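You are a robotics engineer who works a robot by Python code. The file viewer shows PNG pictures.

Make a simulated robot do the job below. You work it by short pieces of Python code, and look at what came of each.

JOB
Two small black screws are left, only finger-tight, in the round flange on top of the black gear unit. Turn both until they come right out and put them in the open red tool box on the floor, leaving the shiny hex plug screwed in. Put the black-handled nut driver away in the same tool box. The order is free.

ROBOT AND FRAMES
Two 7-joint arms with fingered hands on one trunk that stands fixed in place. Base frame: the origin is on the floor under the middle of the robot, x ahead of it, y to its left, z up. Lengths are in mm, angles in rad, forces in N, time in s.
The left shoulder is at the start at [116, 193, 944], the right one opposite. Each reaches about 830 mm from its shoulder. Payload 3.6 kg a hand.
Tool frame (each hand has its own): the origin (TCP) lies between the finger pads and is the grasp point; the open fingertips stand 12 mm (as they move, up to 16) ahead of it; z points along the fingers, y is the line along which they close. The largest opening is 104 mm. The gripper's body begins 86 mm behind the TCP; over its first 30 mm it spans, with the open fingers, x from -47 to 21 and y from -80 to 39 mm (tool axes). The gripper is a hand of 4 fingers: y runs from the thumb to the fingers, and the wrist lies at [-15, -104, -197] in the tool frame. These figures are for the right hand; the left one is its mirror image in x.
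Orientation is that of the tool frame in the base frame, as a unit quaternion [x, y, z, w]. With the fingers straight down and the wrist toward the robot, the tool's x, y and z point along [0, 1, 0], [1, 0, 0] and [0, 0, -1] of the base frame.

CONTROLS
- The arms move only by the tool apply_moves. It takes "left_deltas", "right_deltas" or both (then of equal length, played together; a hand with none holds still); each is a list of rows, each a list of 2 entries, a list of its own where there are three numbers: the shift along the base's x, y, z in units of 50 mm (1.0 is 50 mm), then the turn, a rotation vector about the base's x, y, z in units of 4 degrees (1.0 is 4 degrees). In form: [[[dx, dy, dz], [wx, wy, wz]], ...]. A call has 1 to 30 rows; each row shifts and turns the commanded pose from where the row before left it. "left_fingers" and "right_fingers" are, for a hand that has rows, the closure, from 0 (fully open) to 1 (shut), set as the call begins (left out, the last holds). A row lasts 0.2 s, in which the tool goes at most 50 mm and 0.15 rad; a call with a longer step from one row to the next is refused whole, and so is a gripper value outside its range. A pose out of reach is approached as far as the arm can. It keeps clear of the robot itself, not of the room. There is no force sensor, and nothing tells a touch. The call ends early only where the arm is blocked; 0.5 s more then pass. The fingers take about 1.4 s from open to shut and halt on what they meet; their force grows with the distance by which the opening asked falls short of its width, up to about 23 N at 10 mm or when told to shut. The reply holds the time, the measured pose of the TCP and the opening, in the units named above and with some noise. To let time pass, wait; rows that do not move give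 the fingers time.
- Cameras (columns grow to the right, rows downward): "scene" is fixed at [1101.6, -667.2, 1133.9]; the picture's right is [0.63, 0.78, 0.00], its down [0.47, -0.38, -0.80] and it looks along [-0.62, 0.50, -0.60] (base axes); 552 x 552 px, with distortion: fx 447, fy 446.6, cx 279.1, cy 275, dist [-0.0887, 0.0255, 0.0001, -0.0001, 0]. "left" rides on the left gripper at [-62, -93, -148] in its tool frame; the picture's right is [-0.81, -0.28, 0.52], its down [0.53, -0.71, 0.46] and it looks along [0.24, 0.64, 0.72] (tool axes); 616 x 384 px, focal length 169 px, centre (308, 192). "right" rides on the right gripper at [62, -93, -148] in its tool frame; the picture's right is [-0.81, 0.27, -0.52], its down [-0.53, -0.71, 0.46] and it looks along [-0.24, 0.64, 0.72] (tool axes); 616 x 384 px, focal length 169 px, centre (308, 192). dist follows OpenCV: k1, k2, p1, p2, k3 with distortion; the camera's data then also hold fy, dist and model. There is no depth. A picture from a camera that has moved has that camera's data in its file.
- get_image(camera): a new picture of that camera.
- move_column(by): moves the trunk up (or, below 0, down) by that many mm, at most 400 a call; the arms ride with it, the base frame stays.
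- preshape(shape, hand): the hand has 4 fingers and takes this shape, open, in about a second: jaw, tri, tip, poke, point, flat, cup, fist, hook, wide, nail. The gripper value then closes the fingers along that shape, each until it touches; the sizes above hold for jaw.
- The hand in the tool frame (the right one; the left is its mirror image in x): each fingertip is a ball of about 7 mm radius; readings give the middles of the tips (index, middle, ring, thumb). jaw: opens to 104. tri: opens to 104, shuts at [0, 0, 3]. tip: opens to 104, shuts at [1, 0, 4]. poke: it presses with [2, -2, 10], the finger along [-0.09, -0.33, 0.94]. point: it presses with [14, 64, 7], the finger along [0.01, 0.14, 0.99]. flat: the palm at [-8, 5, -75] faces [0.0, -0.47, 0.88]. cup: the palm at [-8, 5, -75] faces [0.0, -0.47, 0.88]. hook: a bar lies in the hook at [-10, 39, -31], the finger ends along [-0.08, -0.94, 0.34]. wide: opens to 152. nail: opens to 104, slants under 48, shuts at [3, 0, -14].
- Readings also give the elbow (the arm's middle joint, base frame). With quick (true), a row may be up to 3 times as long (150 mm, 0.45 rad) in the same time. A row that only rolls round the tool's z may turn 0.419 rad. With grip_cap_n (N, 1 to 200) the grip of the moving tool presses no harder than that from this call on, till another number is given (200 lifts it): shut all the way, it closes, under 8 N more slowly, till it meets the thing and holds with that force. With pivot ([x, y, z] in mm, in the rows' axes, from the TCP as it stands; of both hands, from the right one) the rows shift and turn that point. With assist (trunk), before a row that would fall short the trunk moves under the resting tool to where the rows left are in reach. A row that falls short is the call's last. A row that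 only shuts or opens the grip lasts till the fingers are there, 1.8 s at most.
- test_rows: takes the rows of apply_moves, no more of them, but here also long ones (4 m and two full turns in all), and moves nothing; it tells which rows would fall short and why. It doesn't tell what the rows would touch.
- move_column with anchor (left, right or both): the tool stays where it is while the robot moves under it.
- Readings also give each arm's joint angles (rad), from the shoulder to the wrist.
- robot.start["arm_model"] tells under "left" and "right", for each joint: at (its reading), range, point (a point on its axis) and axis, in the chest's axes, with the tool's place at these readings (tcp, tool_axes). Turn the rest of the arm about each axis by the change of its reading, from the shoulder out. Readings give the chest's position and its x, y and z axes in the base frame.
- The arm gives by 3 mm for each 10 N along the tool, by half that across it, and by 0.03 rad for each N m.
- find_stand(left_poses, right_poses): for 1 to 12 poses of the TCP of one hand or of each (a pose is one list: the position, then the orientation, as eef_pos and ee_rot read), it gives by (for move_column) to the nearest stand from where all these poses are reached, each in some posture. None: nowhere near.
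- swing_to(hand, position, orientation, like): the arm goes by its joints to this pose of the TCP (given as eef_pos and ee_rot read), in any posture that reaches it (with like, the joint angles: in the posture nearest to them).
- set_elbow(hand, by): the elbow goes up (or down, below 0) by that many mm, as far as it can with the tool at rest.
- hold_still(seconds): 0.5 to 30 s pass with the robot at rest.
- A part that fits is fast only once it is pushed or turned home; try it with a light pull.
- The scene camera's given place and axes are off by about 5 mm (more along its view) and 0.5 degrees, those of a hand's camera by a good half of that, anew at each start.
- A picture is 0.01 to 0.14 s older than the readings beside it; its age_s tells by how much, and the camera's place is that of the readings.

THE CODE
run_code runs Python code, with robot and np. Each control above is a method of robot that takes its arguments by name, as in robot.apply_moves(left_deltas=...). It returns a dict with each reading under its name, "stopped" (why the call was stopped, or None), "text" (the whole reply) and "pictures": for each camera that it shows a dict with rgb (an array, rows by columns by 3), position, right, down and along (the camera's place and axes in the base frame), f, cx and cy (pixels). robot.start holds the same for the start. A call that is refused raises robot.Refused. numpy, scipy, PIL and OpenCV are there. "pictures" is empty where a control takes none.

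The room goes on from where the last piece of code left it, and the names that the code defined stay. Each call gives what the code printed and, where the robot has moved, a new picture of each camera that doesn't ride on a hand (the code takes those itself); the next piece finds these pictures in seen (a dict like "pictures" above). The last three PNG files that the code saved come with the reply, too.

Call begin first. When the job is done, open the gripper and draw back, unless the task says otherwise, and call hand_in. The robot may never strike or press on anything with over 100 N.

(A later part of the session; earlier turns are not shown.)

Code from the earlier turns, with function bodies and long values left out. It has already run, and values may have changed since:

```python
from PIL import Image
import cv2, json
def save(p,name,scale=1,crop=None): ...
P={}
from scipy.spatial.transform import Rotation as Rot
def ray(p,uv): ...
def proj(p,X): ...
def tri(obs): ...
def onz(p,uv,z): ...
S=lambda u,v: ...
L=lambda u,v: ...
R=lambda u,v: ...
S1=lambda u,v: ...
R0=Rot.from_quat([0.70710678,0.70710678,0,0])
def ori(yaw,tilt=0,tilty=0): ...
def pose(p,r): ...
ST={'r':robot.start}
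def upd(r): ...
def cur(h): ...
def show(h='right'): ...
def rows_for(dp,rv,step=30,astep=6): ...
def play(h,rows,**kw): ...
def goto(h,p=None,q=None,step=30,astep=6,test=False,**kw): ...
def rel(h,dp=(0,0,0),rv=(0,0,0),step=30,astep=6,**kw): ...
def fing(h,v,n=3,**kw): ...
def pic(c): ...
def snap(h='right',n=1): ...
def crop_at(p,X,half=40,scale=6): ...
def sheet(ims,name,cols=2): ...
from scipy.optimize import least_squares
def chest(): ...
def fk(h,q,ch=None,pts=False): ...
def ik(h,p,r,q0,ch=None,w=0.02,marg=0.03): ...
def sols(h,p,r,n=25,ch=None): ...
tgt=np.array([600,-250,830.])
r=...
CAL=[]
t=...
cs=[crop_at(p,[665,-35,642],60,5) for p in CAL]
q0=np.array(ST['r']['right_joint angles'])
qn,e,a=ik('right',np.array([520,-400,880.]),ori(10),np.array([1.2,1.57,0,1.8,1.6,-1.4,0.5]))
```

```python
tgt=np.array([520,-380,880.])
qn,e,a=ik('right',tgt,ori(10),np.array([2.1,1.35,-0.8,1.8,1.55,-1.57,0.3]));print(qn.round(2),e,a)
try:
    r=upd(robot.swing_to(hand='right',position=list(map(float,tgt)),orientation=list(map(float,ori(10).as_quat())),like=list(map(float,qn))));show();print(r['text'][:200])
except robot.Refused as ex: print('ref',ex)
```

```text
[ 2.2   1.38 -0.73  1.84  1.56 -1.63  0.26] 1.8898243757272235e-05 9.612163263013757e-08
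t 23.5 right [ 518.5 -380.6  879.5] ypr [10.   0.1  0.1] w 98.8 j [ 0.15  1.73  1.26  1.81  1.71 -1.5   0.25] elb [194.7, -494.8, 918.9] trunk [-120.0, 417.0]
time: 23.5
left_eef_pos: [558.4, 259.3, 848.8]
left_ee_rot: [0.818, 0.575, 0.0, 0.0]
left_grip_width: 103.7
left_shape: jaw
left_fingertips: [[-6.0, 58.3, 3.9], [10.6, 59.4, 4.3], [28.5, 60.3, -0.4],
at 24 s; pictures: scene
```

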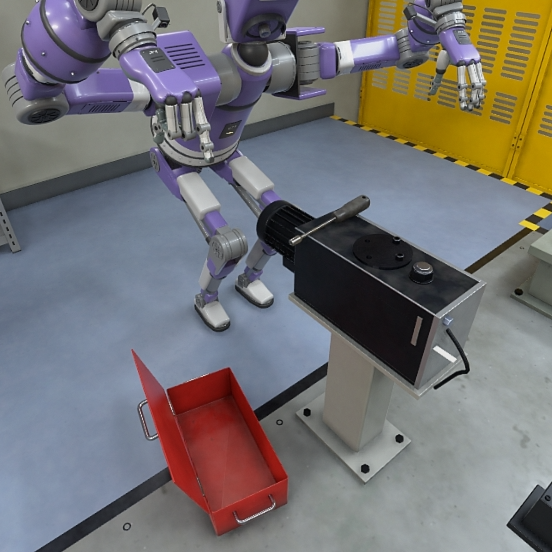

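```python
tgt=np.array([650,30,790.])
for q in sorted(sols('right',tgt,ori(30),20),key=lambda q:q[0]):
    X,Q,J=fk('right',q,pts=True);print('  ',q.round(2),J[3].round(0))
qn,e,a=ik('right',tgt,ori(30),np.array([2.3,0.4,-1.2,1.6,1.0,-1.3,0.8]));print(qn.round(2),e,a)
q0=np.array(ST['r']['right_joint angles'])
for s in np.linspace(0,1,9):
    X,Q,J=fk('right',q0+(qn-q0)*s,pts=True);print(X.round(0),J[3].round(0),J[5].round(0))
try:
    r=upd(robot.swing_to(hand='right',position=list(map(float,tgt)),orientation=list(map(float,ori(30).as_quat())),like=list(map(float,qn))));show()
except robot.Refused as ex: print('ref',ex)
```

```text
[ 1.9  -0.21 -0.28  1.53  0.28 -1.98  0.04] [ 424. -122.  751.]
   [ 2.02  0.06 -0.61  1.53  0.69 -1.83  0.34] [ 443. -196.  781.]
   [ 2.3   0.31 -1.07  1.53  1.11 -1.52  0.58] [ 445. -263.  857.]
   [ 2.31  0.31 -1.08  1.53  1.11 -1.51  0.59] [ 445. -264.  859.]
   [ 2.55  0.38 -1.43  1.53  1.35 -1.27  0.67] [ 434. -284.  922.]
   [ 2.63  0.39 -1.55  1.53 -1.72  1.19 -2.45] [ 428. -285.  942.]
   [ 2.71  0.39 -1.67  1.53  1.5  -1.1   0.7 ] [ 422. -284.  963.]
   [ 2.94  0.33 -1.99  1.53 -1.41  0.87 -2.45] [ 400. -270. 1017.]
[ 2.38  0.34 -1.19  1.53  1.19 -1.44  0.62] 4.7283374810269004e-05 5.28742674849118e-07
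[ 520. -381.  880.] [ 193. -497.  918.] [ 420. -414. 1077.]
[ 507. -440.  842.] [ 162. -506.  873.] [ 401. -479. 1035.]
[ 511. -456.  788.] [ 160. -504.  818.] [ 403. -516.  974.]
[ 539. -426.  736.] [ 187. -489.  767.] [ 435. -514.  913.]
[ 583. -353.  706.] [ 238. -463.  734.] [ 491. -468.  875.]
[ 626. -252.  706.] [ 303. -425.  728.] [ 551. -383.  872.]
[ 650. -142.  730.] [ 368. -380.  753.] [ 591. -271.  902.]
[655. -43. 761.] [ 418. -328.  806.] [ 596. -149.  949.]
[650.  30. 790.] [ 443. -272.  877.] [567. -35. 987.]
t 27.9 right [649.8  -0.8 786.9] ypr [28.4 -5.9  5. ] w 98.8 j [-0.54  2.58  1.63  1.68  1.38 -1.1   0.74] elb [412.6, -334.6, 918.5] trunk [-101.0, 435.0]
at 28 s; pictures: scene
```

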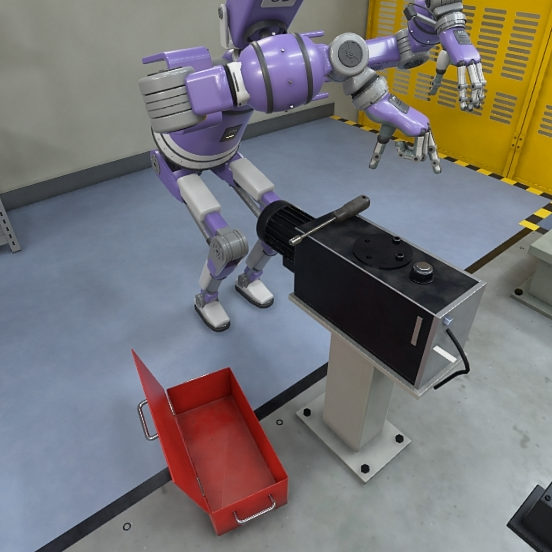

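```python
goto('right',[620,-150,830],ori(15));show()
goto('right',[540,-350,880],ori(10));show()
upd(robot.set_elbow(hand='right',by=80));show()
goto('right',[450,-380,870],ori(0));show()
for q in sorted(sols('right',[450,-380,870],ori(0),20),key=lambda q:q[0]):
    X,Q,J=fk('right',q,pts=True);print('  ',q.round(2),J[3].round(0))
```

```text
t 29.5 right [ 617.6 -120.   832.9] ypr [16.1  5.7 -4.7] w 98.8 j [-0.37  2.44  1.54  1.72  1.5  -1.41  0.73] elb [369.1, -372.2, 974.9] trunk [-101.0, 435.0]
t 31.6 right [ 543.4 -350.6  878.4] ypr [10.1  0.   0. ] w 98.8 j [-0.21  1.79  1.55  1.83  1.64 -1.46  0.33] elb [216.8, -492.0, 932.8] trunk [-117.0, 419.0]
t 33.6 right [ 542.3 -349.9  879.9] ypr [10.   0.2  0. ] w 98.8 j [ 0.63  1.96  0.49  1.83  1.87 -1.14  0.28] elb [178.4, -476.5, 1007.3] trunk [-117.0, 419.0]
t 34.8 right [ 451.8 -380.9  870.7] ypr [ 0.2 -0.3 -0.2] w 98.8 j [ 1.09  1.44  0.45  2.12  1.52 -1.74  0.49] elb [167.7, -504.5, 868.8] trunk [-125.0, 411.0]
   [-0.76  1.5   2.19  2.13 -1.52  1.57 -2.65] [ 133. -506.  905.]
   [ 0.11  1.51  1.36  2.13 -1.55  1.63 -2.64] [ 144. -507.  892.]
   [ 1.36  2.15 -0.3   2.13  1.95 -1.    0.37] [  65. -459. 1039.]
   [ 1.48  1.96 -0.28  2.13 -1.33  1.2  -2.7 ] [  81. -485.  990.]
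   [ 1.48  1.96 -0.28  2.13  1.81 -1.2   0.44] [  82. -485.  990.]
   [ 1.53  1.9  -0.29  2.13  1.77 -1.27  0.46] [  89. -491.  975.]
   [ 2.54  1.64 -1.1   2.13 -1.53  1.59 -2.65] [ 136. -506.  902.]
   [ 2.63 -0.3   1.18  2.13  1.72  1.98  1.41] [ 422. -127.  988.]
   [ 2.63 -0.3   1.18  2.13 -1.42 -1.98 -1.73] [ 422. -127.  988.]
   [ 2.63 -0.3   1.18  2.13 -1.42 -1.98 -1.73] [ 422. -127.  988.]
at 35 s; pictures: scene
```

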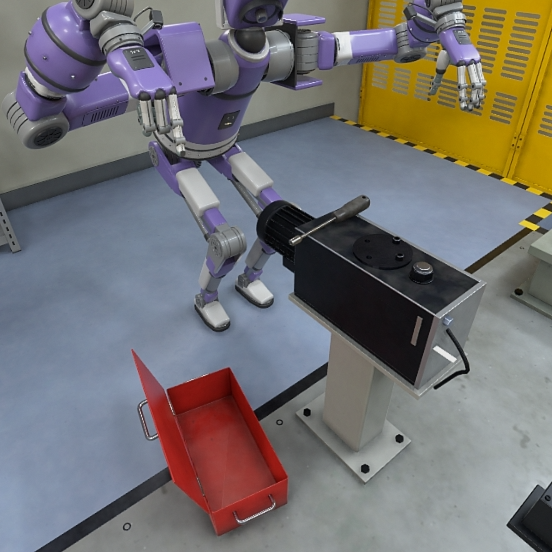

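```python
upd(robot.set_elbow(hand='right',by=-60));show()
goto('right',[540,-280,820],ori(10));show()
if ST['r']['right_joint angles'][1]<1.4:
    goto('right',[650,-60,780],ori(20));show()
    CAL=[]
    for pos,yaw in [([660,-40,710],20),([650,-30,710],70),([660,-40,710],-10),([640,-60,710],-50)]:
        t=goto('right',pos,ori(yaw),test=True);print(t.split('\n')[0])
        if not t.startswith('every'): continue
        goto('right',pos,ori(yaw));upd(robot.hold_still(seconds=0.5));show()
        CAL.append(snap())
    cs=[crop_at(p,[665,-35,642],60,5) for p in CAL];print([c[1] for c in cs])
    if cs: sheet([c[0] for c in cs],'c.png')
```

```text
t 35.9 right [ 450.7 -379.8  870.5] ypr [0.2 0.2 0. ] w 98.8 j [ 1.46  1.21  0.26  2.11  1.4  -2.01  0.46] elb [217.7, -485.8, 822.5] trunk [-125.0, 411.0]
t 37.3 right [ 541.8 -279.9  821.2] ypr [ 9.8  0.2 -0.1] w 98.8 j [ 1.78  1.06 -0.39  2.07  1.25 -1.77  0.52] elb [283.4, -459.3, 822.7] trunk [-125.0, 411.0]
t 39.5 right [646.4 -61.7 778.8] ypr [20.1 -0.2 -0.1] w 98.8 j [ 2.    0.43 -0.8   1.71  0.89 -1.68  0.56] elb [413.7, -305.5, 809.6] trunk [-125.0, 411.0]
every row is in reach
t 41.0 right [661.2 -38.5 710.1] ypr [20.2 -0.2 -0.1] w 98.8 j [ 1.9   0.4  -0.88  1.66  0.78 -1.53  0.57] elb [406.7, -288.9, 776.5] trunk [-125.0, 411.0]
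every row is in reach
t 43.6 right [650.4 -30.8 709.3] ypr [69.7 -0.  -0.1] w 98.8 j [ 1.93  0.38 -0.81  1.38  1.33 -1.46 -0.44] elb [414.9, -287.8, 790.8] trunk [-125.0, 411.0]
every row is in reach
t 47.4 right [660.2 -39.9 711.6] ypr [-10.2   0.    0.3] w 98.8 j [ 1.92  0.3  -0.94  1.65  0.53 -1.81  1.07] elb [418.0, -262.3, 781.2] trunk [-125.0, 411.0]
every row is in reach
t 49.7 right [638.5 -61.7 709. ] ypr [-49.8   0.3   0.1] w 98.8 j [ 2.24  0.28 -1.37  1.53  0.86 -2.01  1.91] elb [441.6, -250.7, 864.8] trunk [-125.0, 411.0]
[(222, 176), (232, 184), (219, 175), (197, 170)]
at 50 s; pictures: scene, c.png
```

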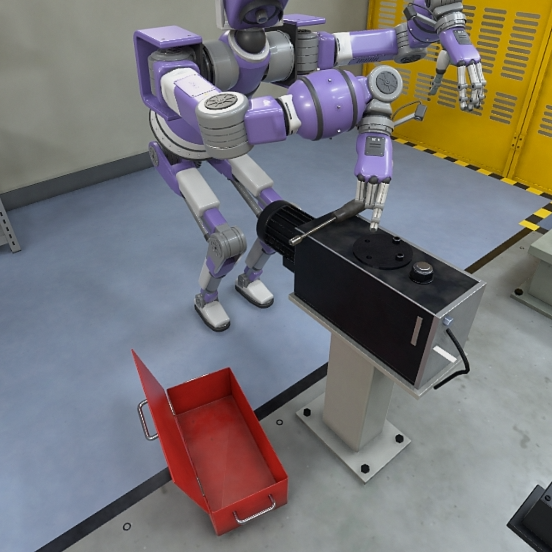

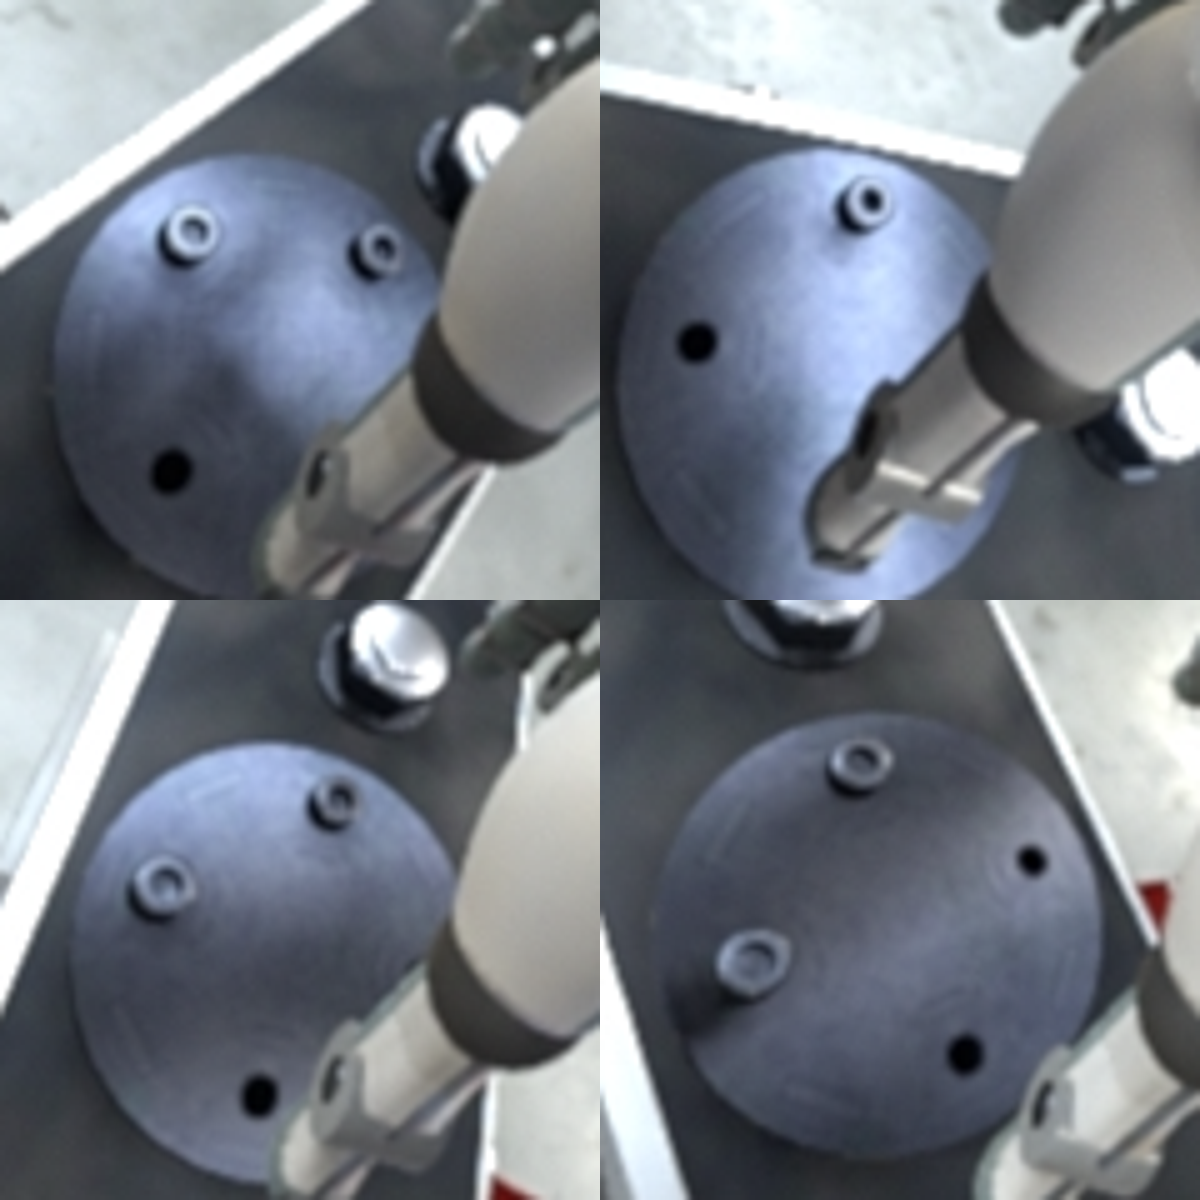

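```python
for pos,q in [([670,-70,700],ori(0,0,15)),([640,-40,720],ori(10,-20,0)),([690,-70,700],ori(30,15,0)),([690,-75,695],ori(50,0,0))]:
    t=goto('right',pos,q,test=True);print(t.split('\n')[0])
    if not t.startswith('every'): continue
    goto('right',pos,q);upd(robot.hold_still(seconds=0.5));show()
    CAL.append(snap())
cs2=[crop_at(p,[665,-35,642],60,5) for p in CAL[4:]];print([c[1] for c in cs2])
sheet([c[0] for c in cs2],'c.png')
```

```text
every row is in reach
t 52.4 right [671.4 -67.2 698.8] ypr [-0.2 -0.3 14.8] w 98.8 j [ 2.19  0.67 -1.38  1.71  1.   -1.17  1.19] elb [392.8, -360.7, 855.0] trunk [-125.0, 411.0]
every row is in reach
t 54.2 right [640.  -41.8 722. ] ypr [ 10.1 -19.9  -0. ] w 98.8 j [ 2.22  0.66 -1.49  2.04  0.54 -1.29  1.31] elb [391.9, -361.4, 858.3] trunk [-125.0, 411.0]
every row is in reach
t 56.5 right [689.2 -69.5 700. ] ypr [29.9 15.   0.1] w 98.8 j [ 2.34  0.41 -1.47  1.19  1.44 -1.3   0.27] elb [430.8, -290.2, 890.2] trunk [-125.0, 411.0]
every row is in reach
t 58.4 right [690.5 -75.4 695.9] ypr [50.  -0.  -0.1] w 98.8 j [ 2.21  0.58 -1.34  1.36  1.51 -1.06 -0.13] elb [405.6, -340.3, 858.5] trunk [-125.0, 411.0]
[(208, 177), (215, 183), (202, 154), (201, 149)]
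at 58 s; pictures: scene, c.png
```

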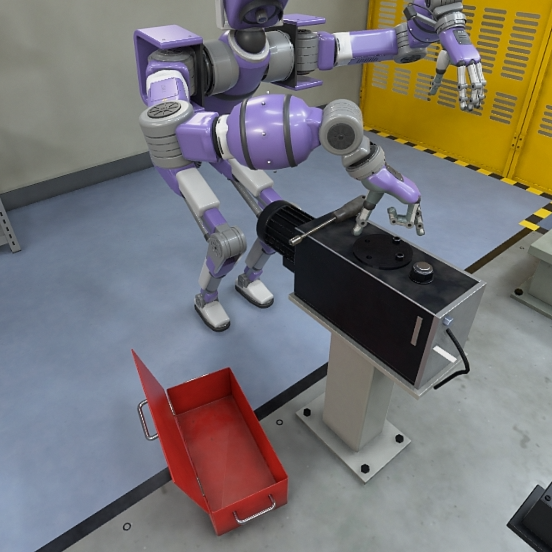

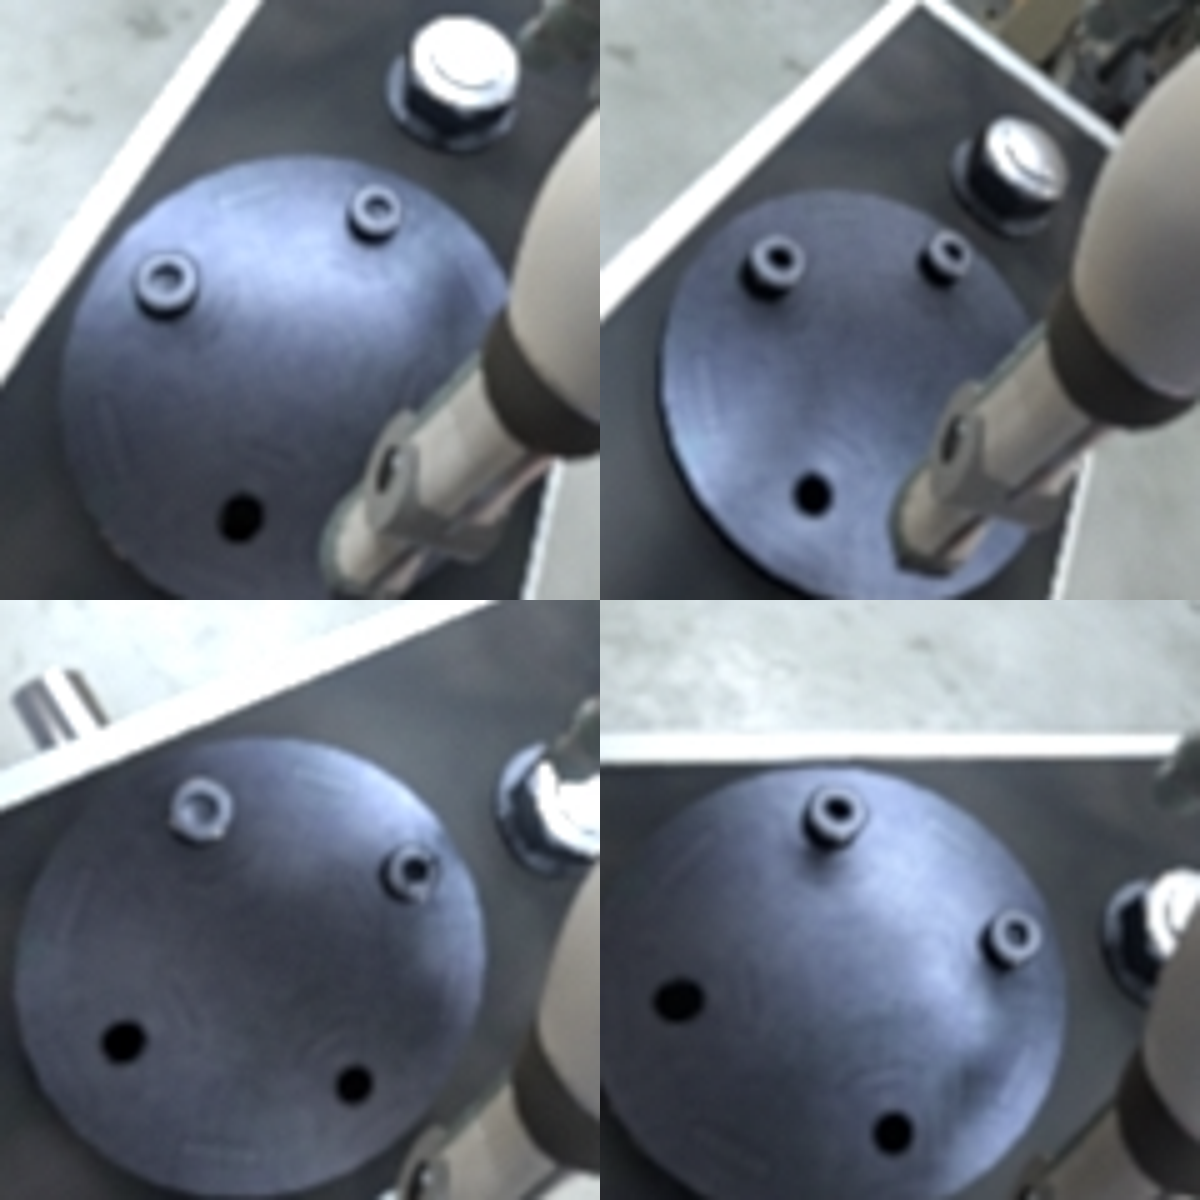

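```python
offs=[c[1] for c in cs]+[c[1] for c in cs2]
ob=[dict(A=(191,231),B=(381,249),h1=(172,471)),dict(A=(269,200),h1=(98,343)),dict(A=(165,285),B=(338,202),h1=(259,496)),dict(A=(154,361),B=(261,164),h1=(365,455),h2=(432,261)),
dict(A=(167,281),B=(376,209),h1=(241,518)),dict(A=(176,261),B=(349,253),h1=(213,495)),dict(A=(202,209),B=(413,270),h1=(123,441),h2=(354,484)),dict(A=(237,213),B=(415,335),h1=(79,401),h2=(293,533))]
OB=[(CAL[i],k,(offs[i][0]+x/5-.5,offs[i][1]+y/5-.5)) for i,o in enumerate(ob) for k,(x,y) in o.items()]
for k,uv in dict(A=(295,239),B=(355,246),h1=(302,283),h2=(362,286)).items(): OB.append((P['right'],k,(uv[0]/2-.5,uv[1]/2-.5)))
def corr(p,c):
    M=np.array([p['right'],p['down'],p['along']]).T
    M2=M@Rot.from_rotvec(c[3:6]).as_matrix()
    o=dict(p);o.update(position=p['position']+M@c[:3],right=M2[:,0],down=M2[:,1],along=M2[:,2]);return o
names=['A','B','h1','h2']
def f(x):
    e=[]
    for p,k,uv in OB:
        i=names.index(k);e+=list((proj(corr(p,x[:6]),x[6+3*i:9+3*i])-uv)/0.5)
    return np.r_[e,x[:3]/3,x[3:6]/0.006]
x0=np.r_[np.zeros(6),653,0,649,694,-41,648,612,-41,639,653,-81,639]
s=least_squares(f,x0);print(s.x[:6].round(4),s.x[6:].reshape(-1,3).round(1));print((f(s.x)*.5).round(1))
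print(np.sqrt(np.diag(np.linalg.inv(s.jac.T@s.jac))).round(3))
CR=s.x[:6].copy();A,B,H1,H2=s.x[6:].reshape(-1,3).copy()
```

```text
[ 3.2639e+00 -6.1000e-03  5.4204e+00 -1.0200e-02  6.8000e-03  4.0000e-04] [[661.9  -5.3 634. ]
 [703.5 -47.5 634.2]
 [619.7 -47.4 624.9]
 [661.4 -89.5 624.4]]
[ 0.4  0.4 -0.   0.4  0.   0.3 -0.6  0.2 -1.  -0.1 -0.5 -0.3 -0.1 -0.6
 -0.2 -0.1 -0.1  0.3 -0.2  0.1 -0.1  0.1 -0.2  0.5 -0.1 -0.3 -0.1  0.2
  0.  -0.4  0.4  0.1  0.2  0.4  0.1  0.   0.6  0.3  0.6  0.3  0.9  0.4
  0.6  0.4 -0.1 -0.9 -0.2 -0.5 -0.1 -0.7 -0.2 -0.5 -0.1  0.3 -0.2 -0.1
 -0.   0.1  0.3  0.   0.5 -0.   0.9 -0.8  0.6  0. ]
[0.737 0.941 1.19  0.004 0.003 0.002 0.387 0.361 1.044 0.565 0.367 1.166
 0.386 0.31  0.957 0.506 0.458 1.428]
at 58 s; pictures: none, as the robot has not moved
```

```python
goto('right',[660,-130,760],ori(30));show()
LC=[]
for pos,q in [([640,140,730],ori(-20)),([660,120,720],ori(20)),([700,150,690],ori(-10,0,-20))]:
    t=goto('left',pos,q,test=True);print(t.split('\n')[0])
    if not t.startswith('every'): continue
    goto('left',pos,q);upd(robot.hold_still(seconds=0.5));show('left')
    LC.append(snap('left'))
cs3=[crop_at(p,[670,-40,630],60,5) for p in LC];
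SC=pic('scene');cs3.append(crop_at(SC,[670,-40,630],50,6))
print([c[1] for c in cs3])
sheet([c[0] for c in cs3],'c.png')
```

```text
t 59.7 right [ 661.  -129.9  760. ] ypr [30.  -0.3  0. ] w 98.8 j [ 2.33  0.78 -1.35  1.65  1.36 -1.18  0.37] elb [373.1, -393.5, 892.2] trunk [-125.0, 411.0]
every row is in reach
t 62.0 left [638.2 139.8 729.5] ypr [-20.4   0.1   0.1] w 103.7 j [ 2.16  0.82 -1.21  1.81  1.14 -1.29  0.61] elb [361.4, 402.1, 858.4] trunk [-125.0, 411.0]
every row is in reach
t 64.4 left [663.6 122.  723.1] ypr [20.4 -0.1 -0.2] w 103.7 j [ 2.19  0.57 -1.29  1.7   0.83 -1.68  1.35] elb [406.8, 339.1, 858.0] trunk [-125.0, 411.0]
every row is in reach
t 66.6 left [700.  150.5 689. ] ypr [-10.2  -0.3 -19.6] w 103.7 j [ 2.01  0.78 -1.13  1.48  1.3  -1.03  0.57] elb [364.2, 390.9, 824.0] trunk [-125.0, 411.0]
[(344, 89), (424, 159), (389, 132), (339, 207)]
at 67 s; pictures: scene, c.png
```

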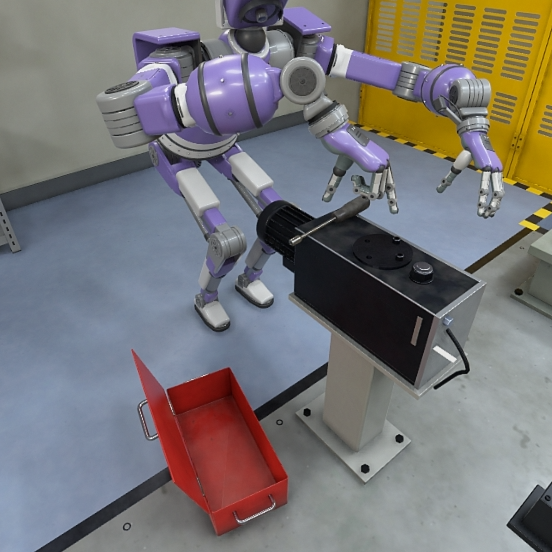

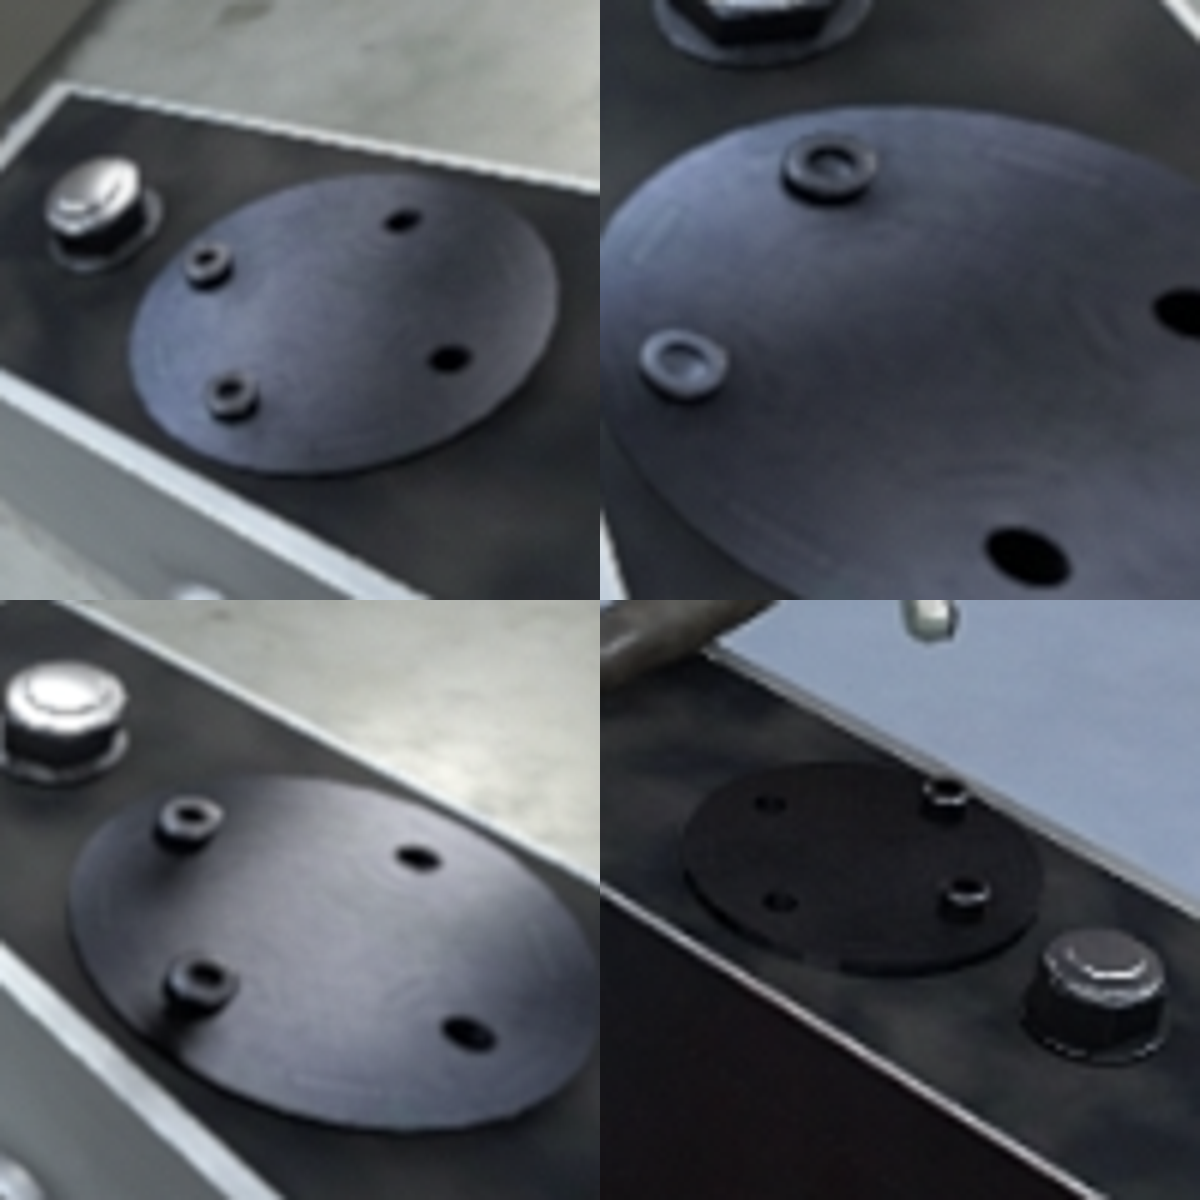

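```python
o3=[c[1] for c in cs3]
obl=[dict(A=(232,392),B=(207,261),h1=(450,358),h2=(403,220)),dict(A=(83,360),B=(230,163),h1=(428,557)),dict(A=(204,377),B=(190,216),h1=(469,433),h2=(419,257))]
OBL=[(LC[i],k,(o3[i][0]+x/5-.5,o3[i][1]+y/5-.5)) for i,o in enumerate(obl) for k,(x,y) in o.items()]
for k,uv in dict(A=(782,398),B=(794,357),h1=(838,409),h2=(848,365)).items(): OBL.append((P['left'],k,(uv[0]/2-.5,uv[1]/2-.5)))
OBS=[(SC,k,(o3[3][0]+x/6-.5,o3[3][1]+y/6-.5)) for k,(x,y) in dict(A=(346,190),B=(366,290),h1=(170,204),h2=(179,302)).items()]
def f(x):
    e=[]
    for j,O in enumerate([OB,OBL,OBS]):
      for p,k,uv in O:
        i=names.index(k);e+=list((proj(corr(p,x[6*j:6*j+6]),x[18+3*i:21+3*i])-uv)/0.5)
    return np.r_[e,x[:3]/3,x[3:6]/0.006,x[6:9]/3,x[9:12]/0.006,x[12:15]/6,x[15:18]/0.009]
x0=np.r_[np.zeros(18),653,0,649,694,-41,648,612,-41,639,653,-81,639]
s=least_squares(f,x0);np.set_printoptions(suppress=True,linewidth=160);print(s.x[:18].reshape(3,6).round(4),s.x[18:].reshape(-1,3).round(1));print((f(s.x)*.5).round(1))
print(np.sqrt(np.diag(np.linalg.inv(s.jac.T@s.jac))).round(3))
CR,CL,CS=s.x[:18].reshape(3,6).copy();A,B,H1,H2=s.x[18:].reshape(-1,3).copy()
```

```text
[[ 3.3364  0.6241  6.469  -0.0089  0.0058  0.0008]
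 [ 3.284  -1.2274 -7.3501  0.0013 -0.0009 -0.0002]
 [-0.1172  6.9399 -0.4435 -0.013   0.0019  0.0036]] [[661.8  -5.7 634.3]
 [703.3 -47.5 634.2]
 [620.1 -47.4 624.6]
 [661.7 -89.4 624.4]]
[ 0.5  0.6  0.   0.5  0.   0.3 -0.6  0.4 -0.9  0.1 -0.3 -0.2 -0.1 -0.5 -0.2 -0.2  0.   0.3 -0.2  0.1 -0.3 -0.  -0.3  0.3 -0.1 -0.2 -0.1  0.2  0.  -0.4  0.6
  0.2  0.2  0.5  0.1  0.1  0.5  0.4  0.5  0.3  0.9  0.3  0.6  0.3 -0.2 -0.9 -0.3 -0.5 -0.1 -0.8 -0.1 -0.6 -0.1  0.3 -0.2 -0.1  0.   0.   0.3 -0.1 -0.3 -0.2
  0.1 -0.2  0.   0.1  0.   0.  -0.3 -0.2  0.  -0.6  0.  -0.5  0.2  0.5  0.   0.6  0.5  0.6  0.4  0.3 -0.3 -0.2 -0.7 -0.1 -0.  -0.  -0.1 -0.2  0.2  0.  -0.1
 -0.1  0.  -0.1 -0.1  0.2  0.6  0.1  1.1 -0.7  0.5  0.1  0.5 -0.2 -1.2  0.1 -0.1 -0.  -0.   0.6 -0.  -0.7  0.1  0.2]
[0.692 0.857 0.991 0.003 0.003 0.002 1.082 0.996 0.859 0.002 0.003 0.003 4.761 4.743 5.488 0.005 0.005 0.008 0.304 0.286 0.757 0.396 0.321 0.815 0.302 0.286
 0.749 0.374 0.408 0.869]
at 67 s; pictures: none, as the robot has not moved
```

```python
def cp(i,x,y): return (corr(CAL[i],CR),(offs[i][0]+x/5-.5,offs[i][1]+y/5-.5))
def lp(i,x,y): return (corr(LC[i],CL),(o3[i][0]+x/5-.5,o3[i][1]+y/5-.5))
print('plug',tri([cp(4,466,55),cp(5,426,150),cp(2,401,48),lp(0,92,187),lp(2,66,92),(corr(SC,CS),(o3[3][0]+504/6-.5,o3[3][1]+353/6-.5))]))
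Pc={'scene':corr(P['scene'],CS),'left':corr(P['left'],CL),'right':corr(P['right'],CR)}
S=lambda u,v:(Pc['scene'],(240+u/4-.5,170+v/4-.5))
L=lambda u,v:(Pc['left'],(u/2-.5,v/2-.5))
R=lambda u,v:(Pc['right'],(u/2-.5,v/2-.5))
S1=lambda u,v:(Pc['scene'],(u,v))
for n,o in dict(hend=[S(497,107),L(813,525),R(87,255)],sock=[S(205,292),L(1055,430),R(335,398)],neck=[S(385,190),L(911,489),R(208,329)],
  c1=[S(222,232),L(1040,492),R(258,404)],c2=[S(985,455),L(699,327),R(380,182)],c3=[S(795,592),L(783,274),R(465,241)],
  b1=[S1(288,477),R(471,457)],b2=[S1(230,367),R(325,599)],b3=[S1(212,512),R(524,501),L(1065,373)],b4=[S1(166,388),R(402,657)],lid1=[S1(132,349),R(437,696)],lid2=[R(567,499),L(1165,300)]).items():
    print(n,tri(o))
def campose(h,p,q):
    m=-1 if h=='left' else 1
    M=q.as_matrix()
    return dict(position=p+M@np.array([62*m,-93,-148]),right=M@np.array([-.81,.274*m,-.517*m]),down=M@np.array([-.531*m,-.714,.456]),along=M@np.array([-.244*m,.644,.7245]),f=168.6,cx=308,cy=192)
for cam in [(690,160,700),(720,150,700)]:
  for yaw in [-10,-30,-45]:
    for tx,ty in [(0,-30),(-25,-30),(-25,-10),(-40,-10)]:
        q=ori(yaw,tx,ty);p=np.array(cam)-q.apply([-62,-93,-148]);c=campose('left',p,q)
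        qq,e,a=ik('left',p,q,np.array(ST['r']['left_joint angles']))
        print(cam,yaw,tx,ty,p.round(0),'wrist',(p+q.apply([15,-104,-197])).round(0),proj(c,A).round(0),proj(c,B).round(0),round(e,1),round(a,2))
```

```text
plug (array([760.7, -54. , 645.2]), [1.4, 1.9, 0.5, 1.1, 0.4, 0.5])
hend (array([520.7,  47.1, 654.7]), [0.1, 0.4, 0.5])
sock (array([ 518.4, -167.1,  618.5]), [1.4, 2.0, 1.6])
neck (array([519.6, -43.1, 632.9]), [3.3, 2.5, 1.3])
c1 (array([ 480.2, -121.6,  618.2]), [0.8, 1.0, 1.4])
c2 (array([851.3,  25. , 618.7]), [0.8, 1.2, 0.4])
c3 (array([ 849.4, -122.5,  618.2]), [1.0, 2.2, 1.5])
b1 (array([ 706.3, -328.6,  122.1]), [4.3, 4.3])
b2 (array([ 340.9, -243.1,  122.2]), [3.1, 3.1])
b3 (array([ 664.6, -512. ,  125.5]), [3.8, 1.3, 2.7])
b4 (array([ 298.1, -425.7,  127.8]), [0.5, 0.5])
lid1 (array([ 283.9, -481. ,  311.1]), [1.3, 1.3])
lid2 (array([ 653.1, -563.9,  312.4]), [0.1, 0.1])
(690, 160, 700) -10 0 -30 [778. 124. 541.] wrist [695. 252. 704.] [675. 200.] [585. 134.] 0.0 0.0
(690, 160, 700) -10 -25 -30 [836. 114. 595.] wrist [694. 252. 699.] [853. 255.] [628. 183.] 0.0 0.0
(690, 160, 700) -10 -25 -10 [844. 169. 597.] wrist [680. 247. 727.] [3750. -251.] [1020.  -10.] 0.0 0.0
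(690, 160, 700) -10 -40 -10 [865. 165. 640.] wrist [674. 248. 720.] [-3751.   586.] [1300.   -5.] 0.0 0.0
(690, 160, 700) -30 0 -30 [760.  96. 541.] wrist [726. 244. 704.] [519. 139.] [463. 103.] 10.2 0.05
(690, 160, 700) -30 -25 -30 [811.  67. 595.] wrist [726. 245. 699.] [550. 194.] [469. 167.] 11.5 0.06
(690, 160, 700) -30 -25 -10 [838. 115. 597.] wrist [711. 245. 727.] [755.  76.] [569.  82.] 0.2 0.0
(690, 160, 700) -30 -40 -10 [857. 105. 640.] wrist [705. 248. 720.] [887. 110.] [611. 123.] 0.0 0.0
(690, 160, 700) -45 0 -30 [741.  80. 541.] wrist [747. 232. 704.] [445. 118.] [399.  93.] 18.4 0.1
(690, 160, 700) -45 -25 -30 [783.  38. 595.] wrist [746. 233. 699.] [457. 181.] [403. 165.] 19.5 0.1
(690, 160, 700) -45 -25 -10 [821.  79. 597.] wrist [732. 237. 727.] [550. 108.] [460. 110.] 10.6 0.05
(690, 160, 700) -45 -40 -10 [837.  63. 640.] wrist [728. 241. 720.] [596. 149.] [486. 153.] 9.8 0.05
(720, 150, 700) -10 0 -30 [808. 114. 541.] wrist [725. 242. 704.] [829. 276.] [657. 164.] 10.8 0.05
(720, 150, 700) -10 -25 -30 [866. 104. 595.] wrist [724. 242. 699.] [1525.  418.] [762. 208.] 13.2 0.05
(720, 150, 700) -10 -25 -10 [874. 159. 597.] wrist [710. 237. 727.] [-1269.   262.] [1964. -158.] 0.0 0.0
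(720, 150, 700) -10 -40 -10 [895. 155. 640.] wrist [704. 238. 720.] [-475.  233.] [6371. -799.] 0.0 0.0
(720, 150, 700) -30 0 -30 [790.  86. 541.] wrist [756. 234. 704.] [589. 166.] [504. 117.] 24.2 0.12
(720, 150, 700) -30 -25 -30 [841.  57. 595.] wrist [756. 235. 699.] [665. 216.] [520. 175.] 26.8 0.12
(720, 150, 700) -30 -25 -10 [868. 105. 597.] wrist [741. 235. 727.] [1186.   28.] [677.  64.] 17.4 0.07
(720, 150, 700) -30 -40 -10 [887.  95. 640.] wrist [735. 238. 720.] [1879.    6.] [752. 102.] 16.2 0.06
(720, 150, 700) -45 0 -30 [771.  70. 541.] wrist [777. 222. 704.] [495. 133.] [432. 102.] 31.9 0.17
(720, 150, 700) -45 -25 -30 [813.  28. 595.] wrist [776. 223. 699.] [519. 190.] [437. 169.] 33.7 0.17
(720, 150, 700) -45 -25 -10 [851.  69. 597.] wrist [762. 227. 727.] [676.  89.] [513. 100.] 26.7 0.12
(720, 150, 700) -45 -40 -10 [867.  53. 640.] wrist [758. 231. 720.] [767. 127.] [547. 142.] 25.9 0.11
at 67 s; pictures: none, as the robot has not moved
```

```python
upd(robot.preshape(shape='fist',hand='left'))
qL=ori(-30,-25,-25);pL=np.array([670,175,715])-qL.apply([-62,-93,-148]);print(pL)
t=goto('left',pL+[0,30,40],qL,test=True);print(t)
goto('left',pL+[0,30,40],qL);goto('left',pL,qL);show('left')
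goto('right',[A[0],A[1],690],ori(10));
r=fing('right',0.72,6);show();print(r['right_fingertips'])
goto('right',[A[0],A[1],660],ori(10));upd(robot.hold_still(seconds=0.5));show()
def look(X,name='c.png',hl=45,hr=45):
    pl=corr(pic('left'),CL);pr=corr(pic('right'),CR)
    a=crop_at(pl,X,hl,int(round(360/hl)));b=crop_at(pr,X,hr,int(round(360/hr)))
    sheet([a[0],b[0]],name);return pl,pr,a[1],b[1]
pl,pr,_,_=look(A+[0,0,10]);save(pl,'l.png',2)
```

```text
[798.49878509  93.47143031 608.98983749]
every row is in reach
left fingertips at the last pose, as now bent (base frame): [[784.0, 152.0, 692.0], [792.0, 164.0, 686.0], [799.0, 177.0, 682.0], [798.0, 111.0, 679.0]]
t 70.8 left [798.2  93.8 605.6] ypr [-29.8 -24.7 -24.7] w 0.0 j [ 1.9   0.25 -0.72  0.42  1.88 -0.87 -0.95] elb [419.1, 253.6, 780.1] trunk [-125.0, 411.0]
t 74.9 right [661.2  -5.9 689.2] ypr [ 9.8  0.2 -0.3] w 29.6 j [ 2.28  0.42 -1.5   1.62  0.96 -1.3   1.09] elb [429.3, -293.4, 870.9] trunk [-125.0, 411.0]
[[-0.3, 21.2, 4.2], [-8.7, -3.5, -46.9], [-24.6, -6.3, -55.1], [0.7, -23.1, 3.2]]
t 76.1 right [662.6  -5.  658.2] ypr [10.3  0.1  0.3] w 29.4 j [ 2.23  0.43 -1.53  1.61  0.92 -1.23  1.1 ] elb [425.0, -297.1, 864.2] trunk [-125.0, 411.0]
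at 76 s; pictures: scene, c.png, l.png
```

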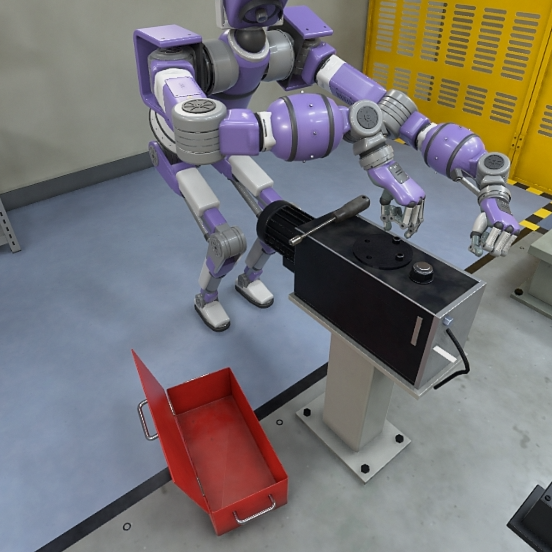

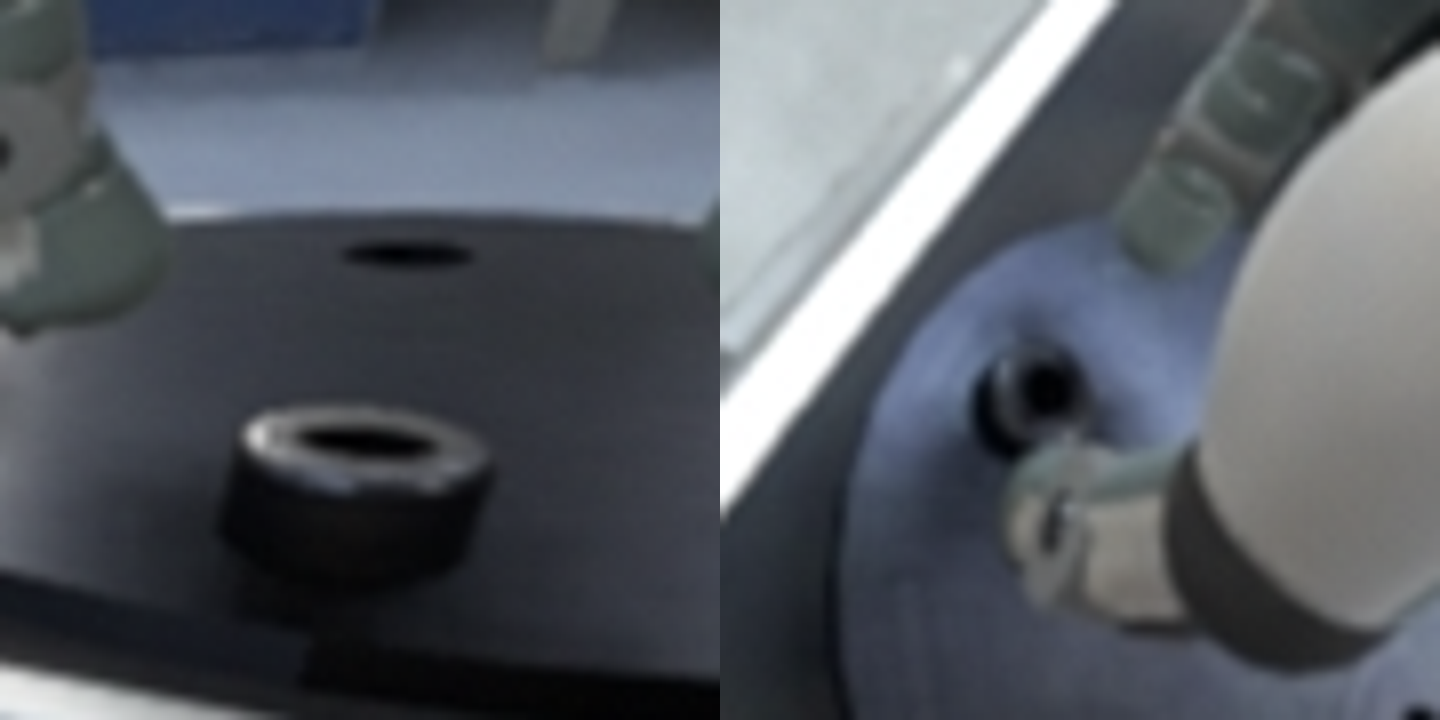

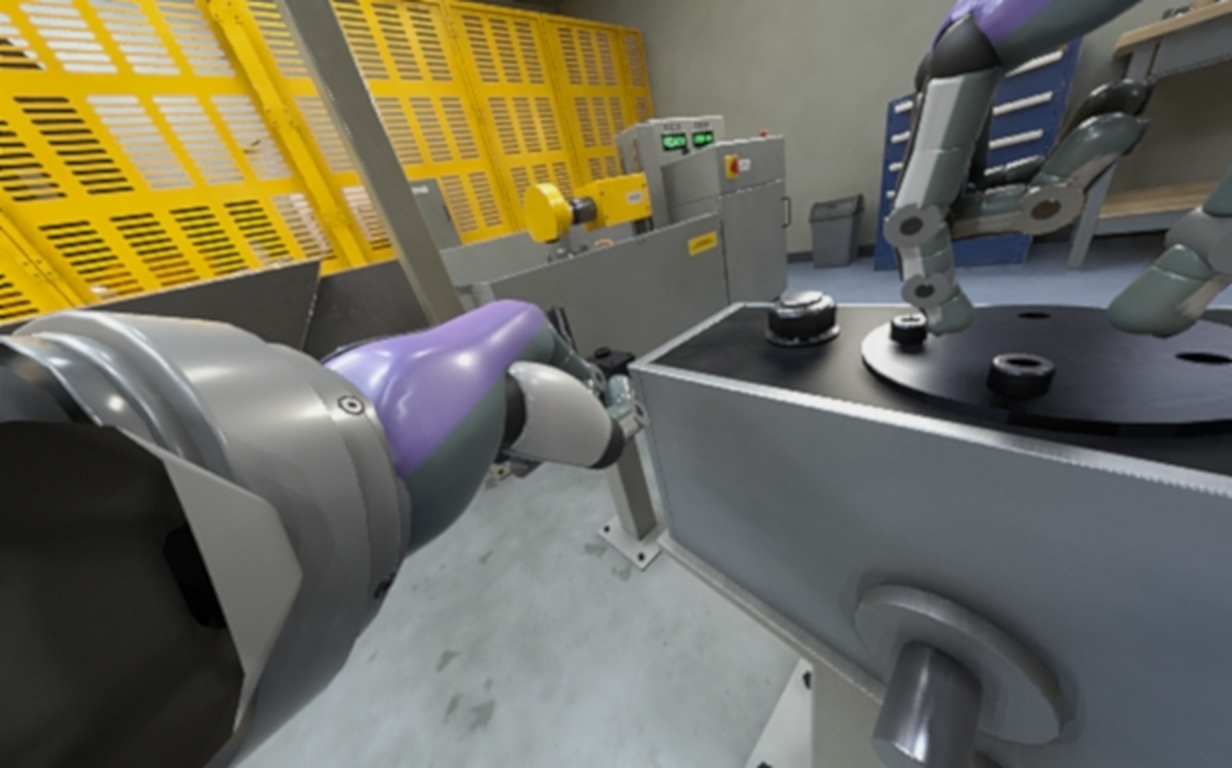

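```python
print(pl['position'])
def meas(h='right',n=4):
    ps=[];qs=[]
    for i in range(n):
        upd(robot.hold_still(seconds=0.5));p,q=cur(h);ps.append(p);qs.append(q.as_quat())
    return np.array(ps),Rot.from_quat(qs).mean()
ps,q=meas(n=8);print(ps,ps.mean(0),ps.std(0),(q*R0.inv()).as_euler('ZYX',degrees=True))
for dz in [-22]:
  for a in [-30,-40,-50,70,80,90,100]:
    rows=rows_for(np.array([0,0,dz]),np.zeros(3))+rows_for(np.zeros(3),np.radians([0,0,a]))
    print(a,robot.test_rows(right_deltas=rows)['text'].split('\n')[0])
def overlay(p,pts,X,half=60,scale=8):
    im,(u0,v0)=crop_at(p,X,half,scale);a=np.array(im)
    for Y in pts:
        u,v=proj(p,Y);cv2.circle(a,(int((u-u0+.5)*scale),int((v-v0+.5)*scale)),4,(255,0,0),-1)
    return Image.fromarray(a)
tips=lambda:[ps.mean(0)+q.apply(ST['r']['right_fingertips'][i]) for i in (0,3)]
sheet([overlay(pl,tips()+[A,B],A+[0,0,10],80,5),overlay(pr,tips()+[A,B],A+[0,0,10],40,10)],'c.png')
```

```text
[662.85521078 173.28476127 717.30371704]
[[662.6  -5.  658.3]
 [662.6  -5.  658.3]
 [662.6  -4.9 658.3]
 [662.6  -4.9 658.3]
 [662.6  -5.  658.3]
 [662.6  -5.  658.3]
 [662.6  -4.9 658.3]
 [662.6  -5.  658.3]] [662.6     -4.9625 658.3   ] [0.         0.04841229 0.        ] [10.30124638  0.1322588   0.33723387]
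-30 every row is in reach
-40 every row is in reach
-50 every row is in reach
70 every row is in reach
80 every row is in reach
90 every row is in reach
100 every row is in reach
at 80 s; pictures: scene, c.png
```

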